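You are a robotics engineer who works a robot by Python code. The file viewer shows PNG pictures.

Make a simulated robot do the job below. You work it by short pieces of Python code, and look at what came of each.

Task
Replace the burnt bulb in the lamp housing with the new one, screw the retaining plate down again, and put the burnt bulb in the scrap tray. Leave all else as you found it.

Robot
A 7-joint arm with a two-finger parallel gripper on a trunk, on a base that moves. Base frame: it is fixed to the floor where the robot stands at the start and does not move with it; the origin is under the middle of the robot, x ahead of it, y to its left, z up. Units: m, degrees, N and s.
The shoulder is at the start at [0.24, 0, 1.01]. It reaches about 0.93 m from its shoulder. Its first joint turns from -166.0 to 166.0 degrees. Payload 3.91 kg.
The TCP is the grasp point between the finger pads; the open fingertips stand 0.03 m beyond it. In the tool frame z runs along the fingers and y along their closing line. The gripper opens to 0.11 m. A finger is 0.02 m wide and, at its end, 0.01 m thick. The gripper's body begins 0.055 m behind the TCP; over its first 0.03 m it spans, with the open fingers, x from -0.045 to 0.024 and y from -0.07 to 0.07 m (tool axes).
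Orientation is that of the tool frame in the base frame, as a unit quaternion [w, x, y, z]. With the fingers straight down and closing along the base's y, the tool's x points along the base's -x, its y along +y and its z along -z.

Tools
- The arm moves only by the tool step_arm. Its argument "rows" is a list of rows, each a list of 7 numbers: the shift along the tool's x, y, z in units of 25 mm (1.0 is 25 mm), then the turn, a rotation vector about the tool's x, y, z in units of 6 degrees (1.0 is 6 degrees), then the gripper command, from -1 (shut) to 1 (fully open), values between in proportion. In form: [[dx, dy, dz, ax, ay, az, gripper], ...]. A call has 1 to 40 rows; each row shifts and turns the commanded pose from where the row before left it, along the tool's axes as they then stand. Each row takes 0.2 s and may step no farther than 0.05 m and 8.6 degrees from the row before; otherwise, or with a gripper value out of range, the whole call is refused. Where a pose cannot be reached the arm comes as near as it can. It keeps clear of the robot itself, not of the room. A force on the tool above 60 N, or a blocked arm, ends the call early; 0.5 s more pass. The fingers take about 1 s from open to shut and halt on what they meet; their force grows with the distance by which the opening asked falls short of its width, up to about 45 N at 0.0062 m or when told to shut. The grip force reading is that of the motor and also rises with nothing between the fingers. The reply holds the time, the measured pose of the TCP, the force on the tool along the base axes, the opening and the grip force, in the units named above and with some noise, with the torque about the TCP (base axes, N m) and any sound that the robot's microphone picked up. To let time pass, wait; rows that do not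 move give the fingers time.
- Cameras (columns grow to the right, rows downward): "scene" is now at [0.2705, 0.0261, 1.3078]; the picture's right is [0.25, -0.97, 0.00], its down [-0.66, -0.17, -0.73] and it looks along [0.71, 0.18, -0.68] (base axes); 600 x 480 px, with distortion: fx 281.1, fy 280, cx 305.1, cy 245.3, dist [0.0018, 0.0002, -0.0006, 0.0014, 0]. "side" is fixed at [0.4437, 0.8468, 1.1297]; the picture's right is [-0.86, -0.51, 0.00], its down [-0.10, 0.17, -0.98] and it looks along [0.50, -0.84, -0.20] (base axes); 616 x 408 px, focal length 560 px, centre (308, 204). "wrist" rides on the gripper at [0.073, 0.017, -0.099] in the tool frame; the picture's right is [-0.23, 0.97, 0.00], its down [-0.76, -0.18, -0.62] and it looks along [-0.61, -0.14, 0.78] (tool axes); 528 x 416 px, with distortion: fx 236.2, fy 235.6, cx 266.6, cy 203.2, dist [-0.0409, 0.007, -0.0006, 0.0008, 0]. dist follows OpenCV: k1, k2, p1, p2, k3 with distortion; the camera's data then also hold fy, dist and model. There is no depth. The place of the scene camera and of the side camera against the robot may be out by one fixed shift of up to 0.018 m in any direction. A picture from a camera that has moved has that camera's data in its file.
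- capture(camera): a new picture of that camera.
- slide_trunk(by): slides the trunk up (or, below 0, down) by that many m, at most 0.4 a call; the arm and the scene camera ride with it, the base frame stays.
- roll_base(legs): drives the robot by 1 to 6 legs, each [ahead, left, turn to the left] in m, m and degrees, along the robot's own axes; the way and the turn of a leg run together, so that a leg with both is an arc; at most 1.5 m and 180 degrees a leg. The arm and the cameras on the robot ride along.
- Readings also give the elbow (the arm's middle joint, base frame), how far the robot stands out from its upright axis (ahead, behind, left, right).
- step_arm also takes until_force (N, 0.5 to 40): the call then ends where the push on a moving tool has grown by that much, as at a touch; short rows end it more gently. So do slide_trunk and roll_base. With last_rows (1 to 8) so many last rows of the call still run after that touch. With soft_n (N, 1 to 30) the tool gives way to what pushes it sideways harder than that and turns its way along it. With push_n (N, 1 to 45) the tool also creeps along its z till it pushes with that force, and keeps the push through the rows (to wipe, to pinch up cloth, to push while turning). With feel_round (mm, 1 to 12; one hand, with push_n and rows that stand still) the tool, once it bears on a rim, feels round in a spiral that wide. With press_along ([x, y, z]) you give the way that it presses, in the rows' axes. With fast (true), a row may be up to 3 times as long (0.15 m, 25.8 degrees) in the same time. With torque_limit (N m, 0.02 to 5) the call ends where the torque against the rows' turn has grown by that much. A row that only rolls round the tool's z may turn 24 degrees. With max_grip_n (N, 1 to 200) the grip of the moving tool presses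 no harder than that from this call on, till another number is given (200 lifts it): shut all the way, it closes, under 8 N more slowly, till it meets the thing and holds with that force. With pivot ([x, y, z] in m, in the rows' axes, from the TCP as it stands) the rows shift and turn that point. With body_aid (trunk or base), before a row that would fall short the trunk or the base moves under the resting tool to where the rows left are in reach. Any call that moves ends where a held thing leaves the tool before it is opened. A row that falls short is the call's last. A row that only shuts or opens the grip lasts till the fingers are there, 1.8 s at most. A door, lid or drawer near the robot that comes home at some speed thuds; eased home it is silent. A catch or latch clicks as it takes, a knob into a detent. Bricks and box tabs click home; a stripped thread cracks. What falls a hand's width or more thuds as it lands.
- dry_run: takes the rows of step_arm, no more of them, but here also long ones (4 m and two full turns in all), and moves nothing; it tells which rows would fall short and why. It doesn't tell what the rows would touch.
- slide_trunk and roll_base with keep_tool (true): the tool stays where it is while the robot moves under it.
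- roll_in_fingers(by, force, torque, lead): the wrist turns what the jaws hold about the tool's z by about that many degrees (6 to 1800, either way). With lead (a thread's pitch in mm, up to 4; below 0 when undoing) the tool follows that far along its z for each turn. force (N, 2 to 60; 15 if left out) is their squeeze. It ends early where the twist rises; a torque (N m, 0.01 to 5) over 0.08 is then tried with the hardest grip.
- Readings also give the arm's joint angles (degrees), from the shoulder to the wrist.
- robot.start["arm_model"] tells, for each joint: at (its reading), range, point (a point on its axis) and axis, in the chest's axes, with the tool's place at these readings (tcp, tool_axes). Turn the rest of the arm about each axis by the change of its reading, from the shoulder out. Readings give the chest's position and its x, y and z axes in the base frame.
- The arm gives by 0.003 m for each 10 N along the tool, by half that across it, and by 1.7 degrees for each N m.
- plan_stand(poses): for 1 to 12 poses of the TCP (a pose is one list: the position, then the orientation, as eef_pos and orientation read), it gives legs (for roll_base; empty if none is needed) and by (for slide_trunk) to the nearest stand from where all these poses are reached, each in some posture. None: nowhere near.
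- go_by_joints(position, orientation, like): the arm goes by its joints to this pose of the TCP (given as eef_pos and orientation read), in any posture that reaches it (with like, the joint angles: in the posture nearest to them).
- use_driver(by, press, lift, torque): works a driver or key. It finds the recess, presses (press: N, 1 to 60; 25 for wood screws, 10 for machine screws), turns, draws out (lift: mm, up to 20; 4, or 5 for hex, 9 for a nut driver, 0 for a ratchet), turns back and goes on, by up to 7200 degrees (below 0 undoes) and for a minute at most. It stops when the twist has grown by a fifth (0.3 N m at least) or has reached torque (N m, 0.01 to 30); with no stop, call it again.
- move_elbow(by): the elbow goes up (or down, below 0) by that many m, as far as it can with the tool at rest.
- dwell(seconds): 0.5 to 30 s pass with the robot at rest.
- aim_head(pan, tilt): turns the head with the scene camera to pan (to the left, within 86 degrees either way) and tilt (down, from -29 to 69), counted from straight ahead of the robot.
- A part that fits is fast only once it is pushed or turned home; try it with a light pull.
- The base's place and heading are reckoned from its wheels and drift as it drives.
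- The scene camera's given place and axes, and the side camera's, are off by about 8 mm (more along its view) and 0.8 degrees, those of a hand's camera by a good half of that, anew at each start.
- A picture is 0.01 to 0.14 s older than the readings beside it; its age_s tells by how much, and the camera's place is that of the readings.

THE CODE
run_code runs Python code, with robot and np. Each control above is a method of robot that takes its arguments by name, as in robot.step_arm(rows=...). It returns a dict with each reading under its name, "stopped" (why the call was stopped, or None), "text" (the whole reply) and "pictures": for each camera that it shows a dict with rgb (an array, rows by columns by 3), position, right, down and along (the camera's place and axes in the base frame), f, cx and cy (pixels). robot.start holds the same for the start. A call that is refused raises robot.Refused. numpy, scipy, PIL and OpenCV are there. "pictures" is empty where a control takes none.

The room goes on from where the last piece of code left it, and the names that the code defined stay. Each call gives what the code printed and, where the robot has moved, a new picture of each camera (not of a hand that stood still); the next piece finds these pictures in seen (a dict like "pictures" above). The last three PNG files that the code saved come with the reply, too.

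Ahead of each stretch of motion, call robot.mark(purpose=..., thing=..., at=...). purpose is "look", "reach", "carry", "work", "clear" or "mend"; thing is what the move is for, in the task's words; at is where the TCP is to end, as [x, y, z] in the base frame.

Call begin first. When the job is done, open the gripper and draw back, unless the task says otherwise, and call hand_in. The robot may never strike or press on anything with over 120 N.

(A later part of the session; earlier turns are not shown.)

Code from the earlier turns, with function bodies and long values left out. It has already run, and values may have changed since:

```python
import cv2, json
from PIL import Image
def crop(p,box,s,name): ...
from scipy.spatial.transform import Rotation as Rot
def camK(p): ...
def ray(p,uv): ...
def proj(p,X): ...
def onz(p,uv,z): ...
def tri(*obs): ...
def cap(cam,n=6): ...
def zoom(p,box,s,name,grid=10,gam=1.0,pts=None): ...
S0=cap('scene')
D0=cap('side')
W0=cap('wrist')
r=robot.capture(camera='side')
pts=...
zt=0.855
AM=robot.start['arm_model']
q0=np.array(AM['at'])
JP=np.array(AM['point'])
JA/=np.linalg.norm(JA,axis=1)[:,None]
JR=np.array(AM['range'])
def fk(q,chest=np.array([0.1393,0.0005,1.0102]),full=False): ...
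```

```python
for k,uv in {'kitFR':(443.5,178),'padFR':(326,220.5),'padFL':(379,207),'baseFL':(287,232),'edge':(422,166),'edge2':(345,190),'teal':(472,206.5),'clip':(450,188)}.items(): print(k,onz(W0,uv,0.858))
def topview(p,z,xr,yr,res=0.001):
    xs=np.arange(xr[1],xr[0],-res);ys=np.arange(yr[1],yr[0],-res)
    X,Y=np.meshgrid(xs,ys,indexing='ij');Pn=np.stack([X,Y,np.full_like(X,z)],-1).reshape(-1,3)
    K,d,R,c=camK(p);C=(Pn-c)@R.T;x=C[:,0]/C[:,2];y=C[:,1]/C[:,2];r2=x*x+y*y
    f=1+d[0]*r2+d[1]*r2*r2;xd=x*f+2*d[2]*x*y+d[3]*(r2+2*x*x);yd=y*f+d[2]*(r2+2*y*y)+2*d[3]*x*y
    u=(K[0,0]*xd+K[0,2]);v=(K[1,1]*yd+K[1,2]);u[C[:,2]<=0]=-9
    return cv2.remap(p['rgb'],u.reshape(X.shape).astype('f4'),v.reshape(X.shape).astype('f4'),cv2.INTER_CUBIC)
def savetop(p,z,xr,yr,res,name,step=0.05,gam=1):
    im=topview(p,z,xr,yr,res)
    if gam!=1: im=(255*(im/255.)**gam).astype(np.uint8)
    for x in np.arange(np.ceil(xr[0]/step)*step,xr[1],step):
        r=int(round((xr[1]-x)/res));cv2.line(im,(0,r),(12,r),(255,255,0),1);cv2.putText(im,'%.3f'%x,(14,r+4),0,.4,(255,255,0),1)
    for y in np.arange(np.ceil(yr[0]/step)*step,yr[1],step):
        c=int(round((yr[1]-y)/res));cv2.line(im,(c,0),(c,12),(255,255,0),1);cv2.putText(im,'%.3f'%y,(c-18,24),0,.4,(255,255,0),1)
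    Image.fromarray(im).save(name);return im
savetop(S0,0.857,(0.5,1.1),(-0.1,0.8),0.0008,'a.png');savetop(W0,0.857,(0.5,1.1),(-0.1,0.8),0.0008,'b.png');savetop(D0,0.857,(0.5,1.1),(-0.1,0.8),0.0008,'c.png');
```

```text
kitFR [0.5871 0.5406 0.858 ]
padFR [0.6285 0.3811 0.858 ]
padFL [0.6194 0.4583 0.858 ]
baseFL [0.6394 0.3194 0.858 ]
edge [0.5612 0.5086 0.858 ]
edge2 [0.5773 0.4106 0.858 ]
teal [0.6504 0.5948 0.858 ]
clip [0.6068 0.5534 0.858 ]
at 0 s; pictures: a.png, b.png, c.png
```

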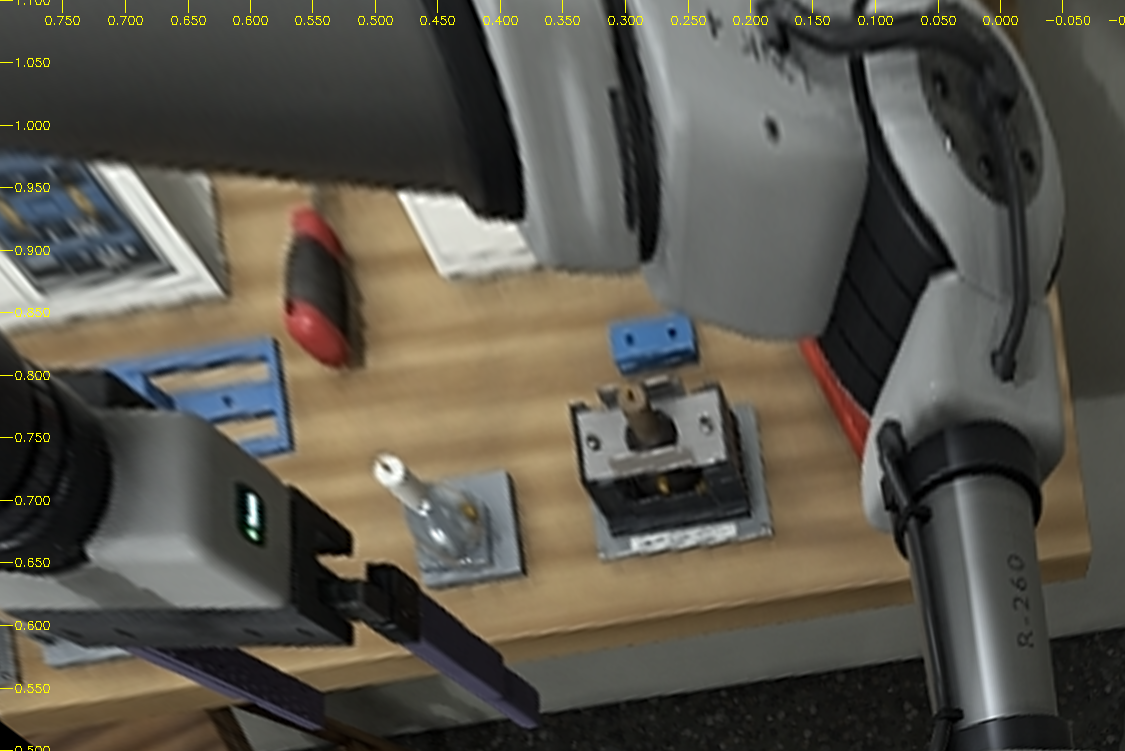

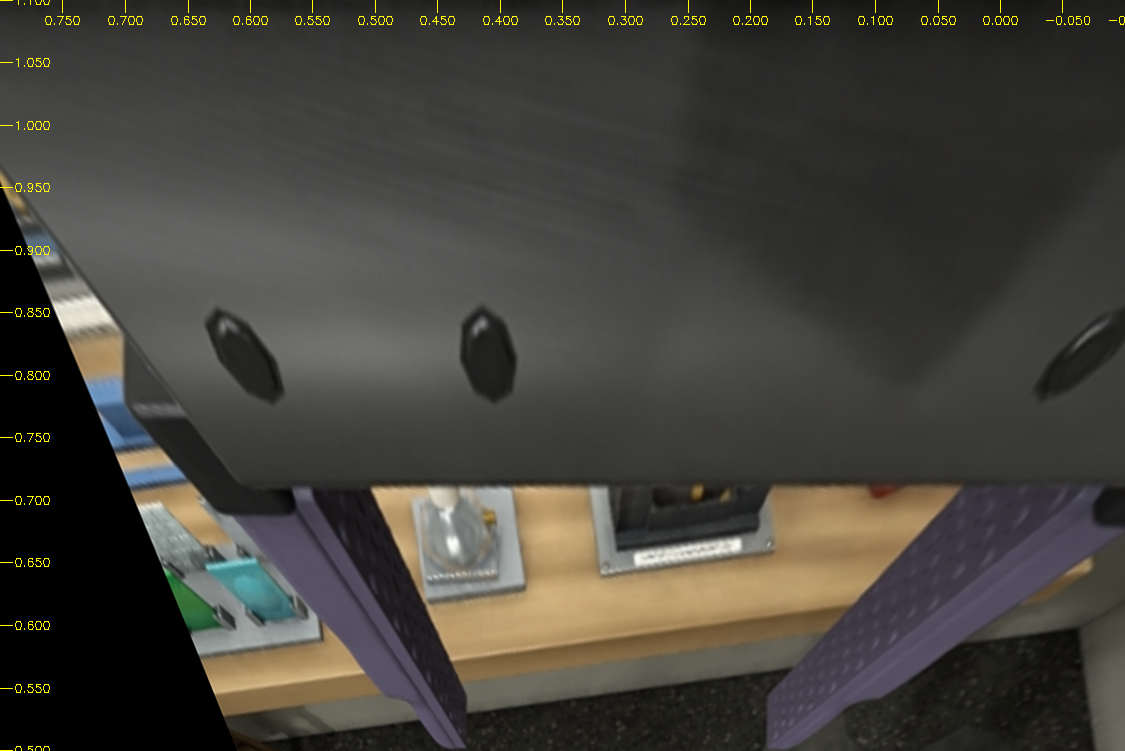

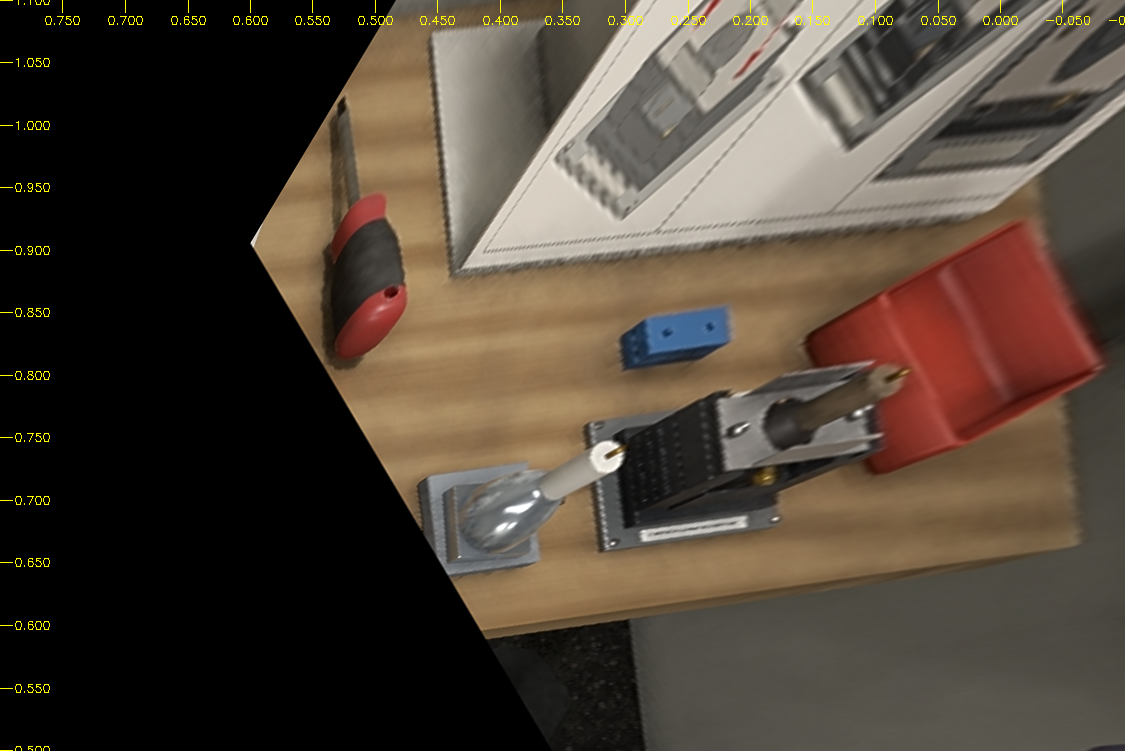

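```python
from scipy.spatial.transform import Slerp
def q2R(q): return Rot.from_quat([q[1],q[2],q[3],q[0]]).as_matrix()
def R2q(R): q=Rot.from_matrix(R).as_quat(); return [q[3],q[0],q[1],q[2]]
def ori(head,tilt):
    # tool z heads to 'head' (deg), tilt below level (90 = straight down); tool x is up / along head
    h,t=np.radians(head),np.radians(tilt)
    z=np.array([np.cos(t)*np.cos(h),np.cos(t)*np.sin(h),-np.sin(t)]);x=np.array([np.sin(t)*np.cos(h),np.sin(t)*np.sin(h),np.cos(t)])
    return np.stack([x,np.cross(z,x),z],1)
ST={'r':robot.start,'g':1.0}
def pose(r=None):
    r=r or ST['r']; return np.array(r['eef_pos'],float),q2R(r['orientation'])
def gw(w): return float(np.clip(w/0.055-1,-1,1))
def plan(wps,start=None,g0=None,v=0.035,w=7.0,smooth=True,ease=True):
    # wps: list of (p,R,g); returns list of poses along a corner-rounded, eased path
    p0,R0=start or ST.get('cmd') or pose(); g0=ST['g'] if g0 is None else g0
    Ps=[p0];Rs=[R0];Gs=[g0];s=[0]
    for p,R,g in wps:
        p=Ps[-1] if p is None else np.array(p,float);R=Rs[-1] if R is None else R;g=Gs[-1] if g is None else g
        d=max(np.linalg.norm(p-Ps[-1])/v,np.degrees(Rot.from_matrix(Rs[-1].T@R).magnitude())/w,1e-3)
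        Ps.append(p);Rs.append(R);Gs.append(g);s.append(s[-1]+d)
    s=np.array(s);L=s[-1];Ps=np.array(Ps);sl=Slerp(s,Rot.from_matrix(np.array(Rs)))
    n=max(1,int(np.ceil(L-1e-6)))
    if ease and L>1.5:
        n=int(np.ceil(L+1.7)); wt=np.ones(n); wt[0]=.5; wt[-1]=.2; wt[-2]=.6
        t=np.cumsum(wt)/wt.sum()*L
    else: t=np.arange(1,n+1)/n*L
    t=np.clip(t,0,L)
    out=[[np.array([np.interp(ti,s,Ps[:,k]) for k in range(3)]),sl(ti).as_matrix(),float(np.interp(ti,s,Gs))] for ti in t]
    if smooth and len(wps)>1 and len(out)>3:
        pp=[p0]+[o[0] for o in out]
        for i in range(1,len(pp)-1): out[i-1][0]=0.2*pp[i-1]+0.6*pp[i]+0.2*pp[i+1]
    return out
def torows(seq,start=None):
    p,R=start or ST.get('cmd') or pose();rows=[]
    for pn,Rn,g in seq:
        rows.append([float(a) for a in list(R.T@(pn-p)/0.025)+list(np.degrees(Rot.from_matrix(R.T@Rn).as_rotvec())/6)+[g]]);p,R=pn,Rn
    return rows
def simik(seq,q,chest):
    q=np.array(q,float);out=[]
    for p,R,g in seq:
        for it in range(30):
            pc,Rc=fk(q,chest);e=np.r_[p-pc,0.3*Rot.from_matrix(R@Rc.T).as_rotvec()]
            if np.linalg.norm(e)<1e-4: break
            J=np.zeros((6,7))
            for i in range(7):
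                dq=q.copy();dq[i]+=0.01;p2,R2=fk(dq,chest);J[:,i]=np.r_[p2-pc,0.3*Rot.from_matrix(R2@Rc.T).as_rotvec()]/0.01
            m=np.minimum(q-JR[:,0],JR[:,1]-q);Wt=np.diag(np.clip(m/25,0.02,1))
            q=np.clip(q+Wt@J.T@np.linalg.solve(J@Wt@J.T+1e-8*np.eye(6),e),JR[:,0],JR[:,1])
        out.append((q.copy(),np.linalg.norm(e),fk(q,chest,True)[2][3]))
    return out
up=np.array([0,0,0.15]);ch=np.array([0.1393,0.0005,1.0102])+up
p,R=pose();st=(p+up,R)
wps=[((0.6,0.42,1.1),ori(270,90),None),((0.76,0.52,1.0),ori(3,60),None),((0.835,0.53,0.887),ori(3,45),None),((0.6,0.497,0.89),ori(9,45),None),((0.6,0.497,0.872),ori(9,0),None),((0.55,0.45,1.05),ori(9,20),None),((0.71,0.3,1.08),ori(9,90),None),((0.72,0.22,1.07),ori(9,90),None),((0.72,0.26,0.93),ori(9,90),None),((0.8,0.07,0.93),ori(9,90),None)]
q=q0
for wp in wps:
    seq=plan([wp],start=st);o=simik(seq,q,ch);q=o[-1][0];st=(seq[-1][0],seq[-1][1]);print(wp[0],q.round(0),round(max(a[1] for a in o),4),o[-1][2])
print('chair',onz(S0,(103,358),0),onz(S0,(38,372),0),onz(S0,(50,298),0.45),onz(S0,(70,270),0.45))
seq=plan(wps[:3]);r=robot.dry_run(rows=torows(seq));print(len(seq),r)
```

```text
(0.6, 0.42, 1.1) [  -9.   87.  -65.   87.   85. -115.    4.] 0.0 [0.5897 0.0901 1.1571]
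(0.76, 0.52, 1.0) [ -23.   82.  -73.   58.   45.  -92. -107.] 0.0 [0.5555 0.172  1.1225]
(0.835, 0.53, 0.887) [ -29.   76.  -82.   39.   31.  -69. -104.] 0.0 [0.5276 0.2025 1.0769]
(0.6, 0.497, 0.89) [ -16.   69.  -89.   96.   24. -100.  -84.] 0.0001 [0.5531 0.1256 1.031 ]
(0.6, 0.497, 0.872) [ -24.   70. -114.   87.  -12. -109.  -66.] 0.0001 [0.5312 0.1654 1.0244]
(0.55, 0.45, 1.05) [ -26.   44.  -61.  117.  -33. -115. -124.] 0.0001 [0.4625 0.1417 0.913 ]
(0.71, 0.3, 1.08) [ -64.   73.   49.   88.  -64. -115. -172.] 0.1515 [0.4155 0.3061 1.08  ]
(0.72, 0.22, 1.07) [ -46.   62.   30.   97.  -40. -115. -172.] 0.2298 [0.4845 0.2259 1.0191]
(0.72, 0.26, 0.93) [ -48.   45.   28.   94.  -25. -115. -172.] 0.2188 [0.4353 0.1954 0.9268]
(0.8, 0.07, 0.93) [  30.   61.  -60.   88.   57. -115. -146.] 0.1297 [ 0.5343 -0.1362  1.0017]
chair [0.6226 1.1161 0.    ] [0.4916 1.3552 0.    ] [0.6438 1.1085 0.45  ] [0.7772 1.1554 0.45  ]
33 {'stopped': None, 'text': 'every row is in reach', 'every row is in reach': '', 'pictures': {}}
at 0 s; pictures: scene, wrist, side
```

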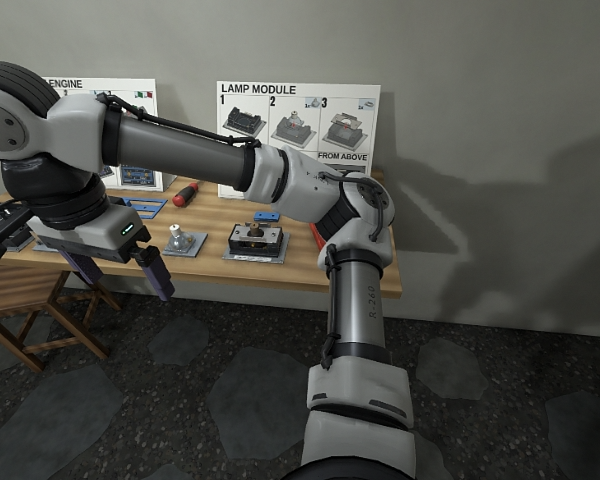

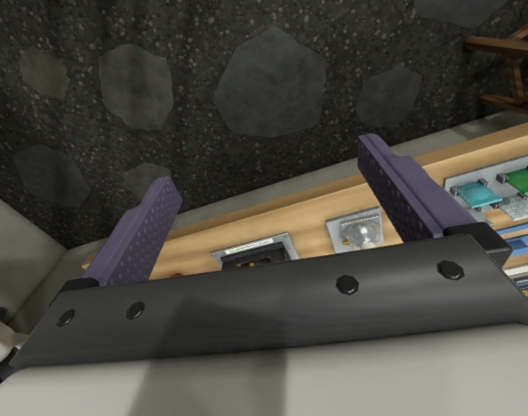

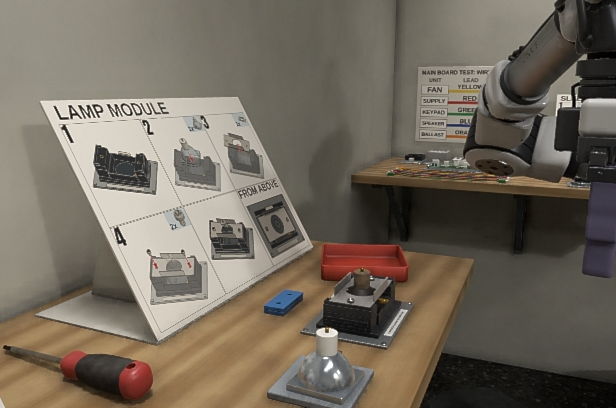

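```python
LOG=[]
def brief(r):
    p,R=pose(r)
    print('t',r['time_s'],'stop:',r['stopped'],'| p',p,'z',R[:,2],'x',R[:,0],'| F',r['ft_force'],'T',r['wrist_torque'],'| w',r['width'],'gf',r['gripper_force'],'| q',r['joint angles'],'elbow',r['elbow'],'trunk',r['trunk travel left (down, up)'])
    known=['time_s','eef_pos','orientation','ft_force','wrist_torque','width','gripper_force','joint angles','elbow','trunk travel','robot x','stands out','chest','head pan']
    for l in r['text'].split('\n'):
        if not any(l.startswith(k) for k in known): print('   >>',l)
def upd(r,cmd=None):
    ST['r']=r;ST['cmd']=cmd;LOG.append({k:v for k,v in r.items() if k!='pictures'});return r
def run(seq,check=True,quiet=False,**kw):
    for i in range(0,len(seq),40):
        part=seq[i:i+40];rows=torows(part)
        if check:
            d=robot.dry_run(rows=rows)
            if 'every row is in reach' not in d['text']: print('DRY:',d['text']);return None
        r=robot.step_arm(rows=rows,**kw);ST['g']=part[-1][2]
        upd(r,None if r['stopped'] else (part[-1][0],part[-1][1]))
        if r['stopped']: break
    if not quiet:
        brief(r);p,R=pose();print('   err',(p-seq[-1][0])*1000,np.degrees(Rot.from_matrix(R@seq[-1][1].T).as_rotvec()))
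    return r
def go(*wps,v=0.035,w=7.0,hold=0,**kw):
    seq=plan(list(wps),v=v,w=w);seq+= [seq[-1]]*hold
    return run(seq,**kw)
SN={}
def snap(name,n=5,cams=('wrist','side','scene')):
    d={c:cap(c,n) for c in cams};d['pose']=pose();d['cmd']=ST.get('cmd');d['width']=ST['r']['width'];SN[name]=d;return d
SN['s0']={'wrist':W0,'side':D0,'scene':S0,'pose':pose(robot.start),'width':0.11}
robot.mark(purpose='reach',thing='screwdriver',at=[0.835,0.53,0.887])
r=upd(robot.slide_trunk(by=0.14));brief(r)
go(((0.63,0.42,1.09),ori(275,90),gw(0.08)))
s=snap('s1')
```

```text
t 2.2 stop: None | p [0.446  0.3329 1.1599] z [ 0.  0. -1.] x [-1.    -0.002 -0.   ] | F [-0.7, -0.1, 0.8] T [-0.02, 0.0, 0.01] | w 0.1101 gf 0.0 | q [-2.5, 95.8, -59.1, 114.9, 109.8, -114.9, 123.5] elbow [0.5971, 0.0456, 1.2024] trunk [-0.665, 0.017]
t 5.7 stop: None | p [0.6283 0.4182 1.0907] z [-0.0057 -0.0003 -1.    ] x [ 0.089  -0.996  -0.0003] | F [-0.6, -0.2, -0.1] T [0.02, 0.01, -0.01] | w 0.0801 gf 0.0 | q [-5.4, 100.1, -80.0, 81.9, 99.0, -101.2, -6.0] elbow [0.5888, 0.0661, 1.2231] trunk [-0.665, 0.017]
   >> joints allow a turn about the tool's z of: [180.0, -160.0]
   err [-1.7 -1.8  0.7] [-0.0141  0.3238  0.1058]
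at 6 s; pictures: scene, wrist, side
```

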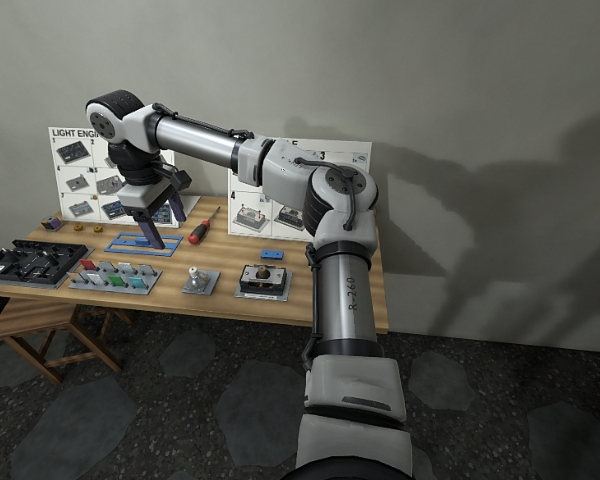

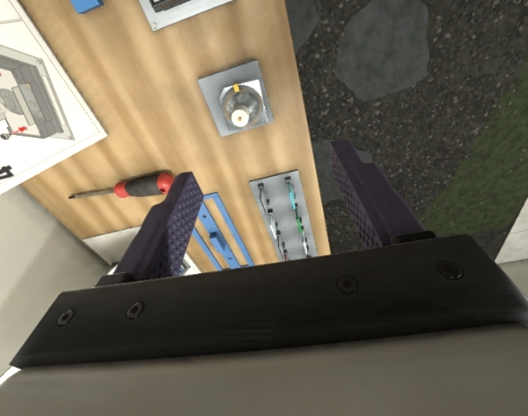

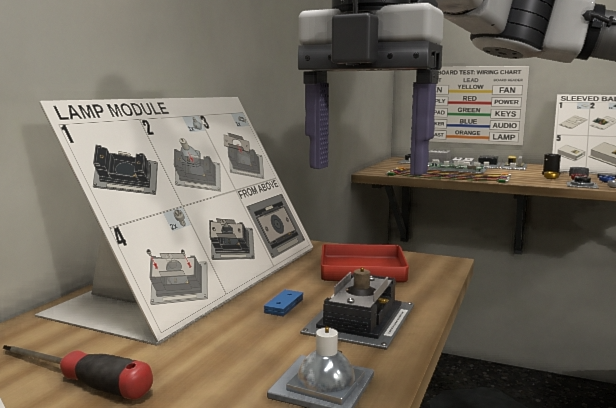

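```python
s=SN['s1'];p,R=s['pose']
def tips(s):
    p,R=s['pose'];w=s['width']/2
    return np.array([p+R@np.array([x,y,0.03]) for y in (w,w+0.01,-w,-w-0.01) for x in (0.01,-0.01)])
zoom(s['side'],(290,110,450,190),8,'a.png',gam=0.7,pts=proj(s['side'],tips(s)))
zoom(s['wrist'],(140,120,400,230),5,'b.png',gam=0.6,pts=proj(s['wrist'],tips(s)))
zoom(s['wrist'],(50,0,330,220),4,'c.png',grid=20)
print(proj(s['side'],tips(s)),proj(s['wrist'],tips(s)))
for n in ('s0','s1'):
    p,R=SN[n]['pose'];K,d,Rc,c=camK(SN[n]['wrist']);print(R.T@(c-p),Rc@R)
```

```text
[[431.106  176.9961]
 [425.0583 180.4214]
 [443.3703 177.7259]
 [437.76   181.214 ]
 [340.497  171.6043]
 [331.5121 174.5838]
 [330.0559 170.983 ]
 [320.7657 173.9132]] [[330.0795 139.7595]
 [332.2502 168.9377]
 [347.5628 136.1185]
 [348.3459 165.8208]
 [201.1812 167.261 ]
 [212.7609 192.3022]
 [186.6104 170.4442]
 [199.13   194.9933]]
[ 0.0725  0.0158 -0.099 ] [[-0.2285  0.9735  0.0002]
 [-0.7615 -0.1787 -0.623 ]
 [-0.6064 -0.1426  0.7823]]
[ 0.073   0.0173 -0.0997] [[-0.2289  0.9734  0.0022]
 [-0.7617 -0.1778 -0.623 ]
 [-0.6061 -0.1442  0.7822]]
at 6 s; pictures: a.png, b.png, c.png
```

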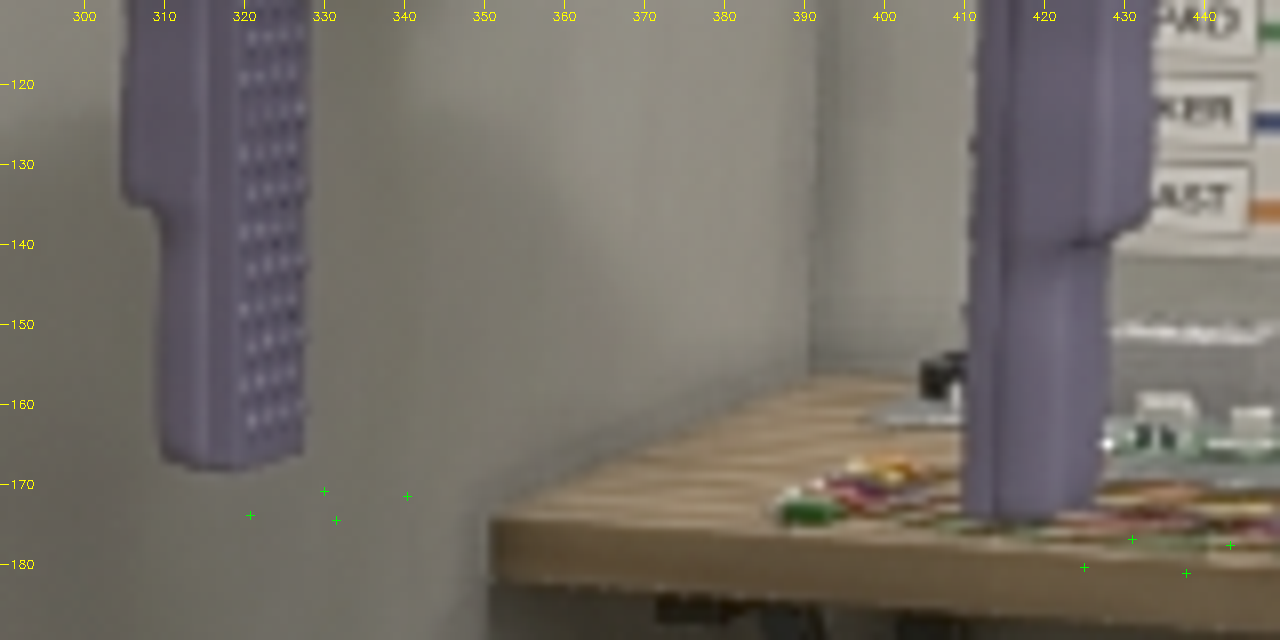

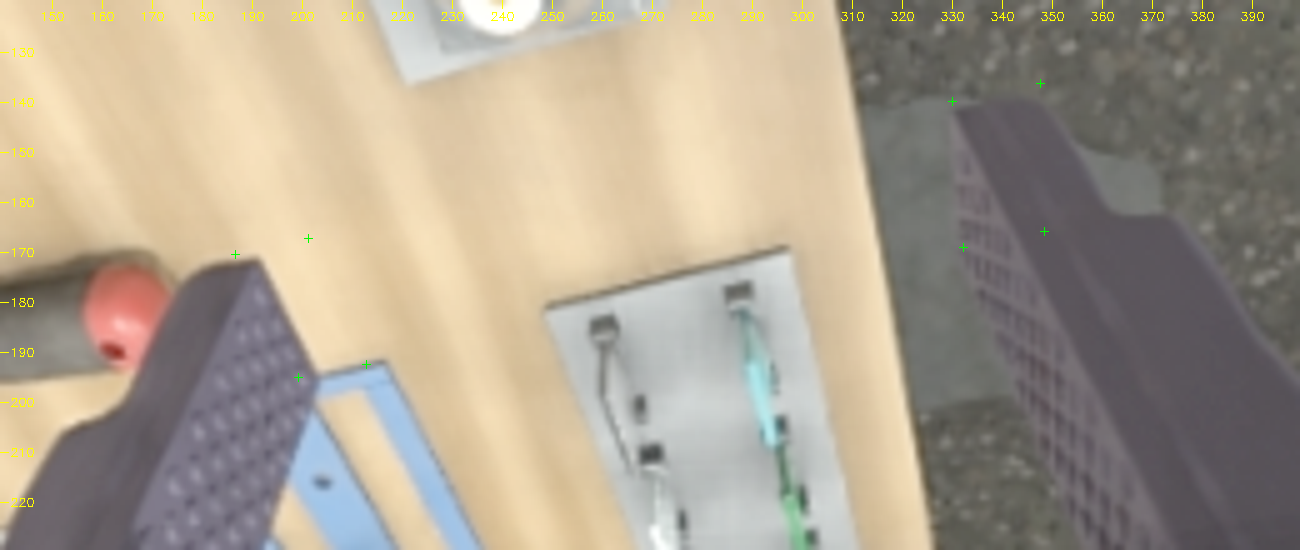

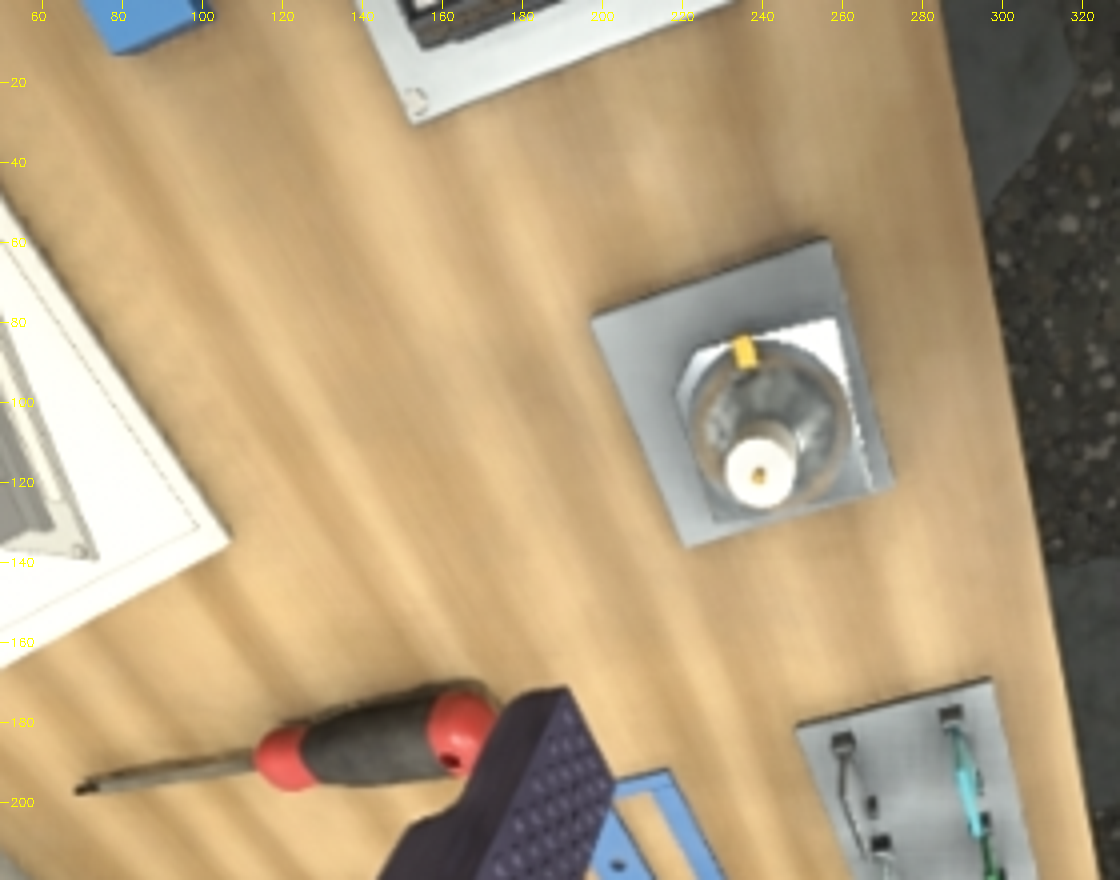

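```python
from scipy.optimize import least_squares
HE_t=np.array([0.073,0.017,-0.099]);HE_R=Rot.from_matrix(np.array([[-0.2287,0.9735,0.001],[-0.7616,-0.1782,-0.623],[-0.6062,-0.1434,0.7822]])).as_matrix()
def toolpose(s):
    # tool pose from the averaged wrist camera pose (less noise than one reading)
    K,d,Rc,c=camK(s['wrist']);Rc=Rot.from_matrix(Rc).as_matrix();R=Rc.T@HE_R;return c-R@HE_t,R
OBS=[]  # (snap,cam,point,uv,sigma)
def add(sn,cam,sig=0.6,**kw):
    for k,uv in kw.items():
        OBS[:]=[o for o in OBS if (o[0],o[1],o[2])!=(sn,cam,k)]
        if uv is not None: OBS.append((sn,cam,k,np.array(uv,float),sig))
CAL={'wrist':np.zeros(6),'side':np.zeros(6),'scene':np.zeros(6)};PT={};FP=np.zeros(3);DP={}
def cal(p,cam,x=None):
    x=CAL[cam] if x is None else x;K,d,R,c=camK(p);R=Rot.from_matrix(R).as_matrix();q=dict(p)
    q['position']=c+R.T@x[:3];R2=Rot.from_rotvec(x[3:]).as_matrix()@R;q['right'],q['down'],q['along']=R2;return q
def C(sn,cam='wrist'): return cal(SN[sn][cam],cam)
def finger(name,w,fp):
    # f<P|M><P|M>: side in y, side in x; inner tip corner
    sy=1 if name[1]=='P' else -1;sx=1 if name[2]=='P' else -1
    return np.array([sx*(0.01+fp[0]),sy*(w/2+fp[1]),0.03+fp[2]])
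def isf(k): return len(k)==3 and k[0]=='f' and k[1] in 'PM'
def BA(show=True):
    names=sorted({o[2] for o in OBS if not isf(o[2])});names=[n for n in names if sum(o[2]==n for o in OBS)>1]
    obs=[o for o in OBS if isf(o[2]) or o[2] in names]
    X0=[PT[n] if n in PT else tri(*[(C(o[0],o[1]),o[3]) for o in obs if o[2]==n])[0] for n in names]
    keys=sorted({(o[0],o[1]) for o in obs});TP={k[0]:toolpose(SN[k[0]]) for k in keys}
    def res(x):
        cx={'wrist':x[:6],'side':x[6:12],'scene':x[12:18]};fp=x[18:21];X=dict(zip(names,x[21:].reshape(-1,3)));out=[]
        for k in keys:
            oo=[o for o in obs if (o[0],o[1])==k];cm=cal(SN[k[0]][k[1]],k[1],cx[k[1]]);p,R=TP[k[0]]
            W=[p+R@finger(o[2],SN[k[0]]['width'],fp) if isf(o[2]) else X[o[2]] for o in oo]
            out.append(((proj(cm,W)-np.array([o[3] for o in oo]))/np.array([o[4] for o in oo])[:,None]).ravel())
        pr=np.r_[x[:3]/0.006,x[3:6]/0.01,x[6:9]/0.012,x[9:12]/0.015,x[12:15]/0.012,x[15:18]/0.015,fp/np.array([0.0007,0.0005,0.001])]
        return np.r_[np.concatenate(out),pr]
    x=np.r_[CAL['wrist'],CAL['side'],CAL['scene'],FP,np.ravel(X0)]
    sol=least_squares(res,x,x_scale=0.001,loss='soft_l1',f_scale=2);x=sol.x
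    CAL.update(wrist=x[:6],side=x[6:12],scene=x[12:18]);FP[:]=x[18:21];PT.update(dict(zip(names,x[21:].reshape(-1,3))))
    sd=np.sqrt(np.diag(np.linalg.inv(sol.jac.T@sol.jac)))
    if show:
        for i,c in enumerate(CAL): print(c,CAL[c][:3]*1000,np.degrees(CAL[c][3:]),'sd',(sd[6*i:6*i+3]*1000).round(1))
        print('fp',FP*1000)
        for i,n in enumerate(names): print(n,PT[n],(sd[21+3*i:24+3*i]*1000).round(1))
        r=res(x)[:-21].reshape(-1,2);oo=[o for k in keys for o in obs if (o[0],o[1])==k]
        print('rms',np.sqrt((r**2).mean()),[(o[0],o[1],o[2],(e*o[4]).round(1)) for o,e in zip(oo,r) if np.linalg.norm(e)>2])
add('s0','scene',padFR=(195,255.5),padBR=(207,233.5),padFL=(161.7,253),baseFL=(221.7,257.5),baseFR=(283,262.3),newpin=(173.5,225.5),cardL=(217.7,196.5),gasFR=(152,217.7),oldpin=(253.6,224),screwL=(237,231.7),screwR=(273.2,234),holeL=(260,214.4),holeR=(272.6,215.2),cardTL=(217.5,81),cardTR=(380.5,85))
add('s0','side',padFR=(373.5,369.5),padBR=(300.5,354.7),padBL=(266.7,391.5),baseBL=(300,331.3),baseFL=(386.5,346.5),baseFR=(413.5,303),newpin=(326.5,326.5),cardL=(157,343),drvtip=(3,346.3),oldpin=(361.7,267.7),screwL=(350.3,299.3),screwR=(371.2,277.5),holeL=(278.2,302.5),holeR=(289.2,294),cardTL=(40,100.5),cardTR=(238,97))
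add('s0','wrist',padFR=(325.5,221),padFL=(379,207.3),baseFL=(287,232.3),baseFR=(209.3,252.3),kitFR=(443.5,178.3))
add('s1','wrist',padFR=(256.7,59.5),padBR=(197,79),padBL=(221,136.5),padFL=(273,121.5),baseBL=(153,30.7),newpin=(239.2,118.8),cardL=(107,134.7),drvtip=(68,197.5),kitFR=(297,169.5),gasFR=(216.5,192),fPP=(330,141),fMP=(191.5,171.3),fMM=(203,195.5))
add('s1','side',fMM=(319.3,168.3),fMP=(327.5,166),fPM=(410,174.7),sig=0.8)
BA()
```

```text
wrist [ 1.5812 -2.225   6.7999] [ 0.081  -0.6421 -0.2228] sd [1.  1.  1.4]
side [  7.8451   1.3865 -18.1052] [ 0.4865 -0.2692  0.4291] sd [3.3 3.5 4.2]
scene [-4.1974  2.9671 -1.2436] [ 0.8807  0.346  -0.8524] sd [5.3 5.1 5.9]
fp [-0.6033  0.8617 -0.1656]
baseBL [0.7425 0.3384 0.853 ] [2.2 1.8 2.8]
baseFL [0.6407 0.3244 0.8545] [1.5 1.5 2.5]
baseFR [0.6598 0.1873 0.8536] [2.3 2.8 3. ]
cardL [0.8621 0.4465 0.8529] [3.6 1.6 2.8]
cardTL [1.0134 0.4591 1.1137] [5.2 2.9 2.4]
cardTR [1.0537 0.0434 1.1125] [6.9 5.8 4.2]
drvtip [0.9938 0.5419 0.8549] [5.6 2.  3.2]
gasFR [0.729  0.5681 0.8571] [2.9 3.6 4.7]
holeL [0.8025 0.2938 0.8608] [3.1 2.6 2.9]
holeR [0.8069 0.2607 0.8606] [3.3 2.8 3. ]
kitFR [0.5905 0.5453 0.8546] [1.4 1.4 3.4]
newpin [0.6564 0.4332 0.9154] [1.1 0.8 1.9]
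oldpin [0.7011 0.2625 0.9163] [2.1 2.5 2.4]
padBL [0.6963 0.4731 0.8575] [1.8 1.  2.5]
padBR [0.7071 0.395  0.8572] [1.8 1.3 2.5]
padFL [0.6191 0.4616 0.8582] [1.3 1.  2.9]
padFR [0.6293 0.3843 0.8574] [1.1 1.  2.4]
screwL [0.6952 0.3044 0.8907] [1.9 2.1 2.4]
screwR [0.7062 0.2214 0.8906] [2.3 2.8 2.7]
rms 0.3181352572334597 []
at 6 s; pictures: none, as the robot has not moved
```

```python
print('neck',tri((C('s1'),(114,189.3)),(C('s0','side'),(63,361))))
print('neck mid',tri((C('s1'),(120,189.3)),(C('s0','side'),(73,364.5)),(C('s0','scene'),(193,186.5))))
print('cap',tri((C('s1'),(165,183.5)),(C('s0','side'),(135,379.5)),(C('s0','scene'),(178.3,200.5))))
print('hole',tri((C('s1'),(162.3,189.8)),(C('s0','side'),(130.3,365.5)),(C('s0','scene'),(175.5,195))))
savetop(C('s1'),0.868,(0.76,1.02),(0.46,0.6),0.00025,'a.png',0.02);
savetop(C('s1'),0.853,(0.52,0.9),(0.3,0.7),0.0004,'b.png',0.02);
```

```text
neck (array([0.8993, 0.536 , 0.8598]), [0.0011, 0.0011])
neck mid (array([0.8852, 0.5363, 0.8614]), [0.0012, 0.0006, 0.001])
cap (array([0.8025, 0.5324, 0.8673]), [0.0004, 0.0005, 0.0001])
hole (array([0.8036, 0.5354, 0.8827]), [0.001, 0.0006, 0.0014])
at 6 s; pictures: a.png, b.png
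```

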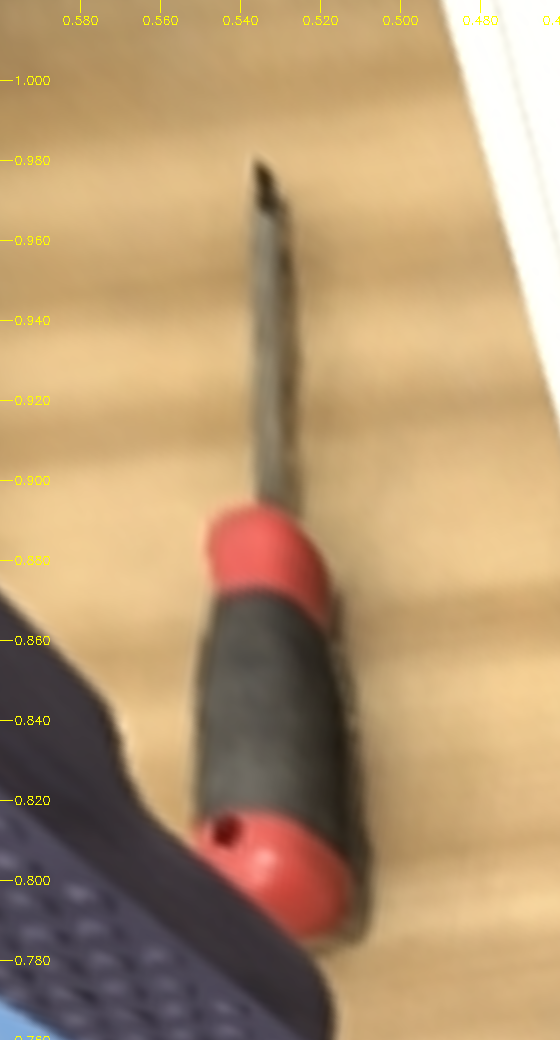

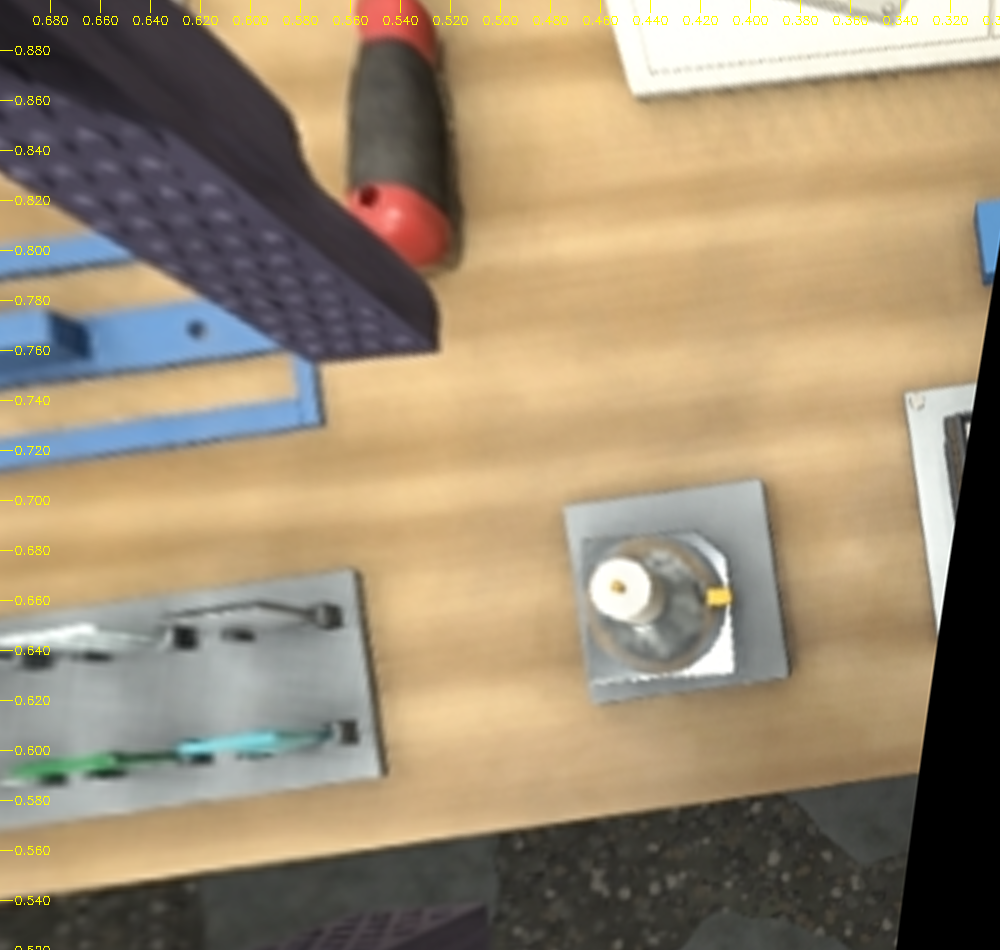

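```python
Rg=ori(2.8,50);G=np.array([0.838,0.534,0.865])
pg=G-Rg[:,2]*0.022;print(pg,(pg+Rg@np.array([-0.01,0,0.03])))
robot.mark(purpose='reach',thing='screwdriver',at=list(pg))
go((pg-Rg[:,2]*0.13+np.array([0,-0.02,0.02]),ori(-15,65),gw(0.06)),(pg-Rg[:,2]*0.06,Rg,gw(0.058)))
s=snap('s2')
```

```text
[0.8239 0.5333 0.8819] [0.8355 0.5339 0.8524]
t 9.6 stop: None | p [0.7846 0.5306 0.9275] z [ 0.6405  0.0288 -0.7674] x [0.7665 0.0384 0.6411] | F [0.1, -0.6, 0.1] T [-0.04, -0.01, 0.0] | w 0.0578 gf 0.0 | q [-25.3, 91.7, -106.7, 55.1, 60.2, -71.6, -92.5] elbow [0.551, 0.1842, 1.1563] trunk [-0.665, 0.017]
   >> joints allow a turn about the tool's z of: [290.0, -80.0]
   err [-0.7543 -0.8252 -0.3156] [-0.1506  0.1182 -0.0494]
at 10 s; pictures: scene, wrist, side
```

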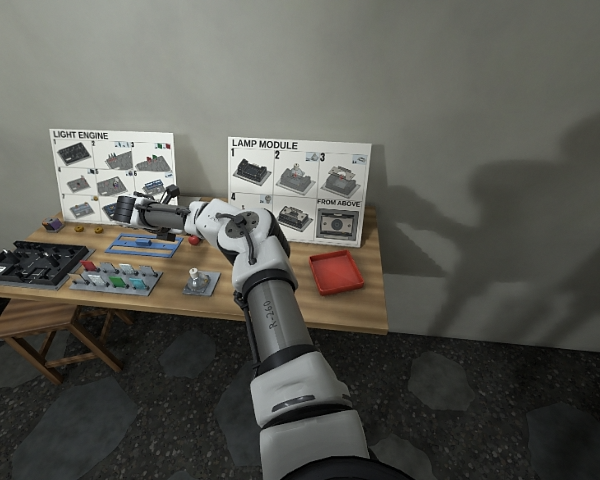

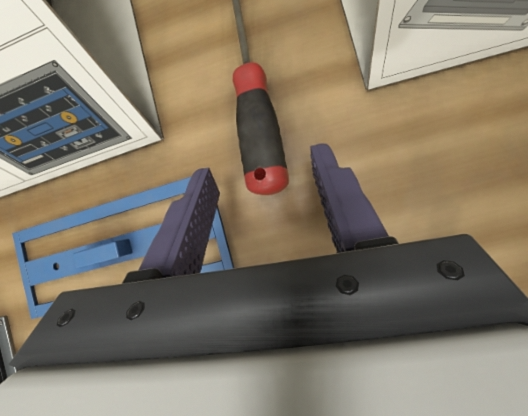

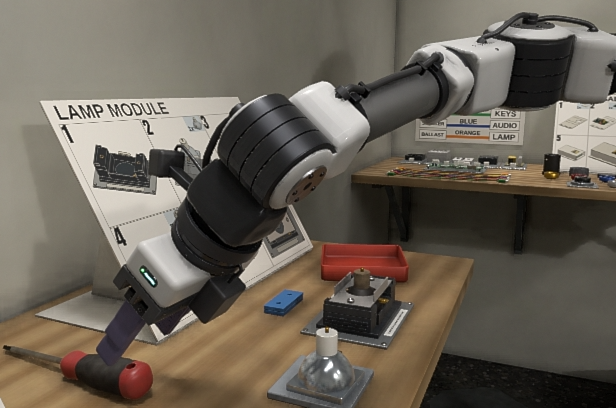

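```python
s=SN['s2']
zoom(s['wrist'],(140,40,400,220),5,'a.png',gam=0.8)
zoom(s['side'],(80,290,180,408),8,'b.png',gam=0.6)
p,R=toolpose(s)
print(proj(C('s2'),[PT['cardL'],PT['gasFR']]+[p+R@finger(k,s['width'],FP) for k in ('fPP','fPM','fMP','fMM')]))
print(proj(C('s2','side'),[p+R@finger(k,s['width'],FP) for k in ('fPP','fPM','fMP','fMM')]))
zoom(s['wrist'],(200,0,300,210),5,'c.png',gam=0.8)
```

```text
[[367.2693  89.7818]
 [237.4412 274.8545]
 [309.6646 145.5224]
 [313.2463 173.6792]
 [208.8861 167.127 ]
 [219.8214 192.1707]]
[[150.4162 320.5237]
 [162.6223 335.328 ]
 [101.7513 345.4644]
 [114.8603 362.0663]]
at 10 s; pictures: a.png, b.png, c.png
```

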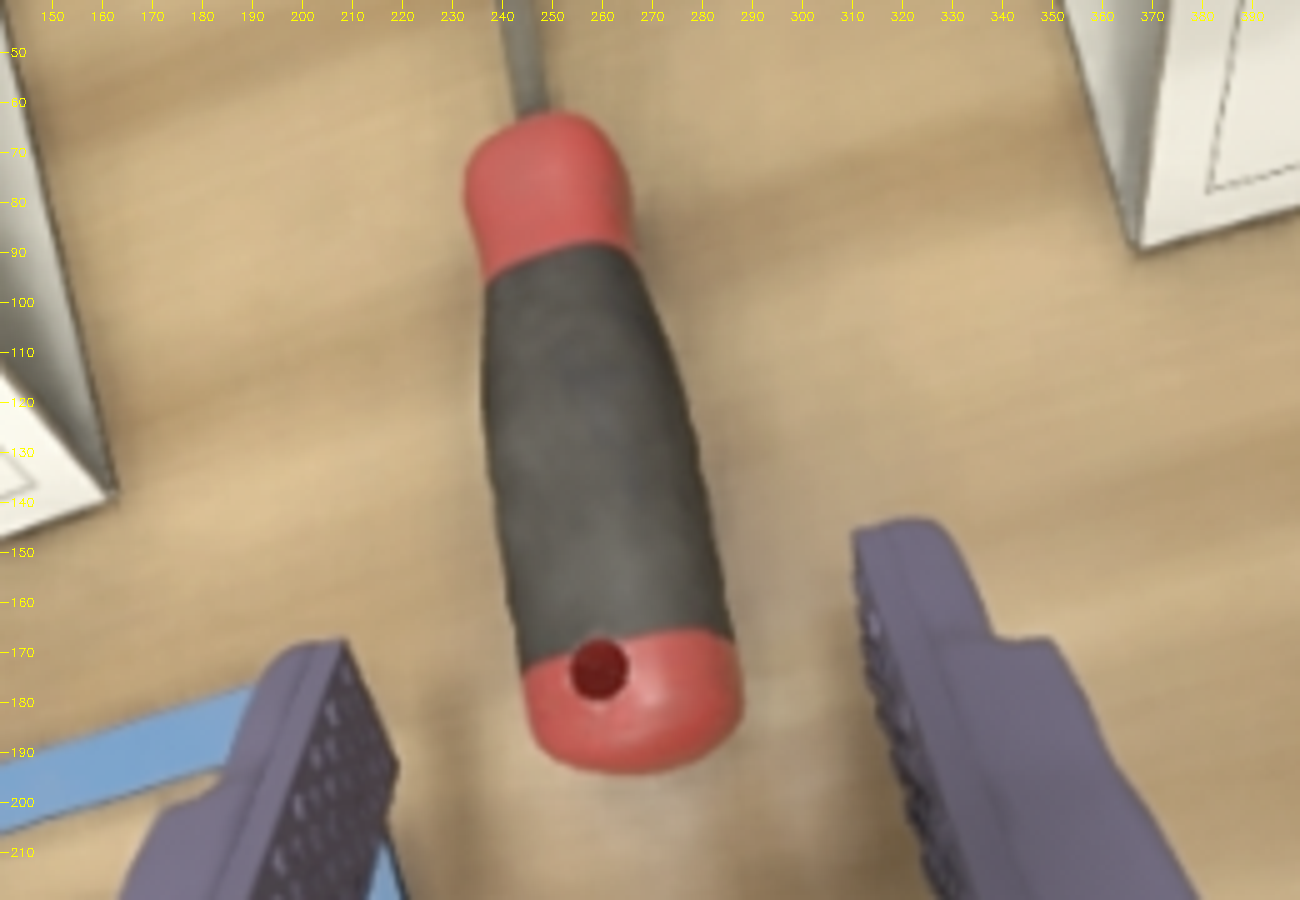

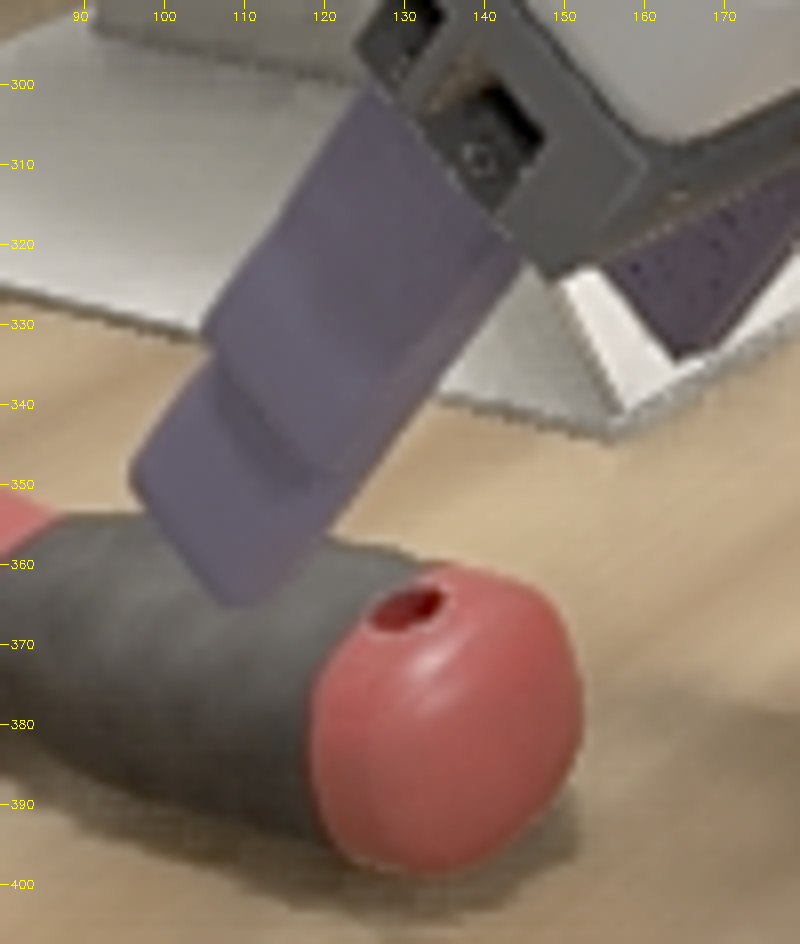

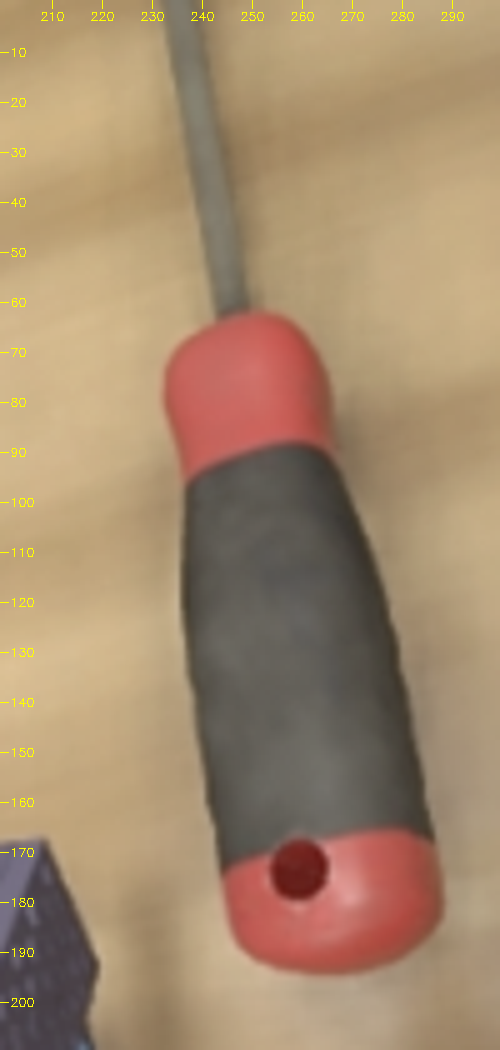

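```python
add('s2','wrist',cardL=(367.5,90),fPP=(309.7,146),fMP=(208.7,167.3),fMM=(219.5,193),drvhole=(259.3,173.3))
add('s1','wrist',drvhole=(162.3,189.8));add('s0','side',drvhole=(130.3,365.5));add('s2','side',fPM=(164.3,334.5),sig=0.8)
BA()
print('cap',tri((C('s2'),(265.5,175)),(C('s0','side'),(135,379.5)),(C('s1'),(165,183.5))))
print('neck',tri((C('s2'),(249,79)),(C('s1'),(120,189.3)),(C('s0','side'),(73,364.5))))
print(onz(C('s2'),(236,0),0.857),onz(C('s2'),(245.7,60),0.86),onz(C('s2'),(259,130),0.866))
```

```text
wrist [ 1.896  -2.5441  6.7125] [ 0.0892 -0.5456 -0.1132] sd [0.4 0.7 0.9]
side [  7.1203   3.0819 -20.7995] [ 0.3276 -0.3049  0.3941] sd [2.4 3.2 1.8]
scene [-4.5138  4.6033 -2.4893] [ 0.7312  0.2432 -0.7407] sd [4.9 4.6 4.2]
fp [-0.4816  0.9899  0.0058]
baseBL [0.7433 0.3381 0.8523] [1.1 0.9 1.8]
baseFL [0.6409 0.3241 0.8537] [1.  0.9 1.7]
baseFR [0.66   0.1867 0.8532] [1.6 1.6 2.2]
cardL [0.8629 0.4465 0.8524] [1.1 0.7 1.6]
cardTL [1.0145 0.46   1.1144] [3.  2.2 1.4]
cardTR [1.0545 0.0429 1.1142] [4.2 3.8 3.3]
drvhole [0.805  0.5359 0.8808] [0.8 0.4 1.3]
drvtip [0.9957 0.5424 0.8543] [2.1 1.1 1.8]
gasFR [0.7299 0.5688 0.8558] [2.2 3.4 4.4]
holeL [0.8033 0.2935 0.8604] [1.7 1.8 2.1]
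holeR [0.8077 0.2602 0.8604] [1.8 1.9 2.2]
kitFR [0.5908 0.5458 0.853 ] [1.  1.2 2.5]
newpin [0.6568 0.4333 0.9145] [0.6 0.7 1.3]
oldpin [0.7014 0.2621 0.9159] [1.4 1.7 1.8]
padBL [0.697  0.4733 0.8563] [0.9 0.8 1.5]
padBR [0.7078 0.3949 0.8563] [0.9 0.8 1.5]
padFL [0.6195 0.4617 0.8568] [0.9 0.8 2.2]
padFR [0.6297 0.3842 0.8563] [0.7 0.6 1.5]
screwL [0.6956 0.3041 0.8902] [1.3 1.5 1.8]
screwR [0.7065 0.2208 0.8903] [1.6 1.8 2.1]
rms 0.3546632566945064 []
cap (array([0.8045, 0.5332, 0.8659]), [0.0011, 0.0011, 0.0004])
neck (array([0.8866, 0.5369, 0.8603]), [0.0013, 0.0014, 0.0003])
[0.9576 0.5406 0.857 ] [0.9018 0.5384 0.86  ] [0.8407 0.5341 0.866 ]
at 10 s; pictures: none, as the robot has not moved
```

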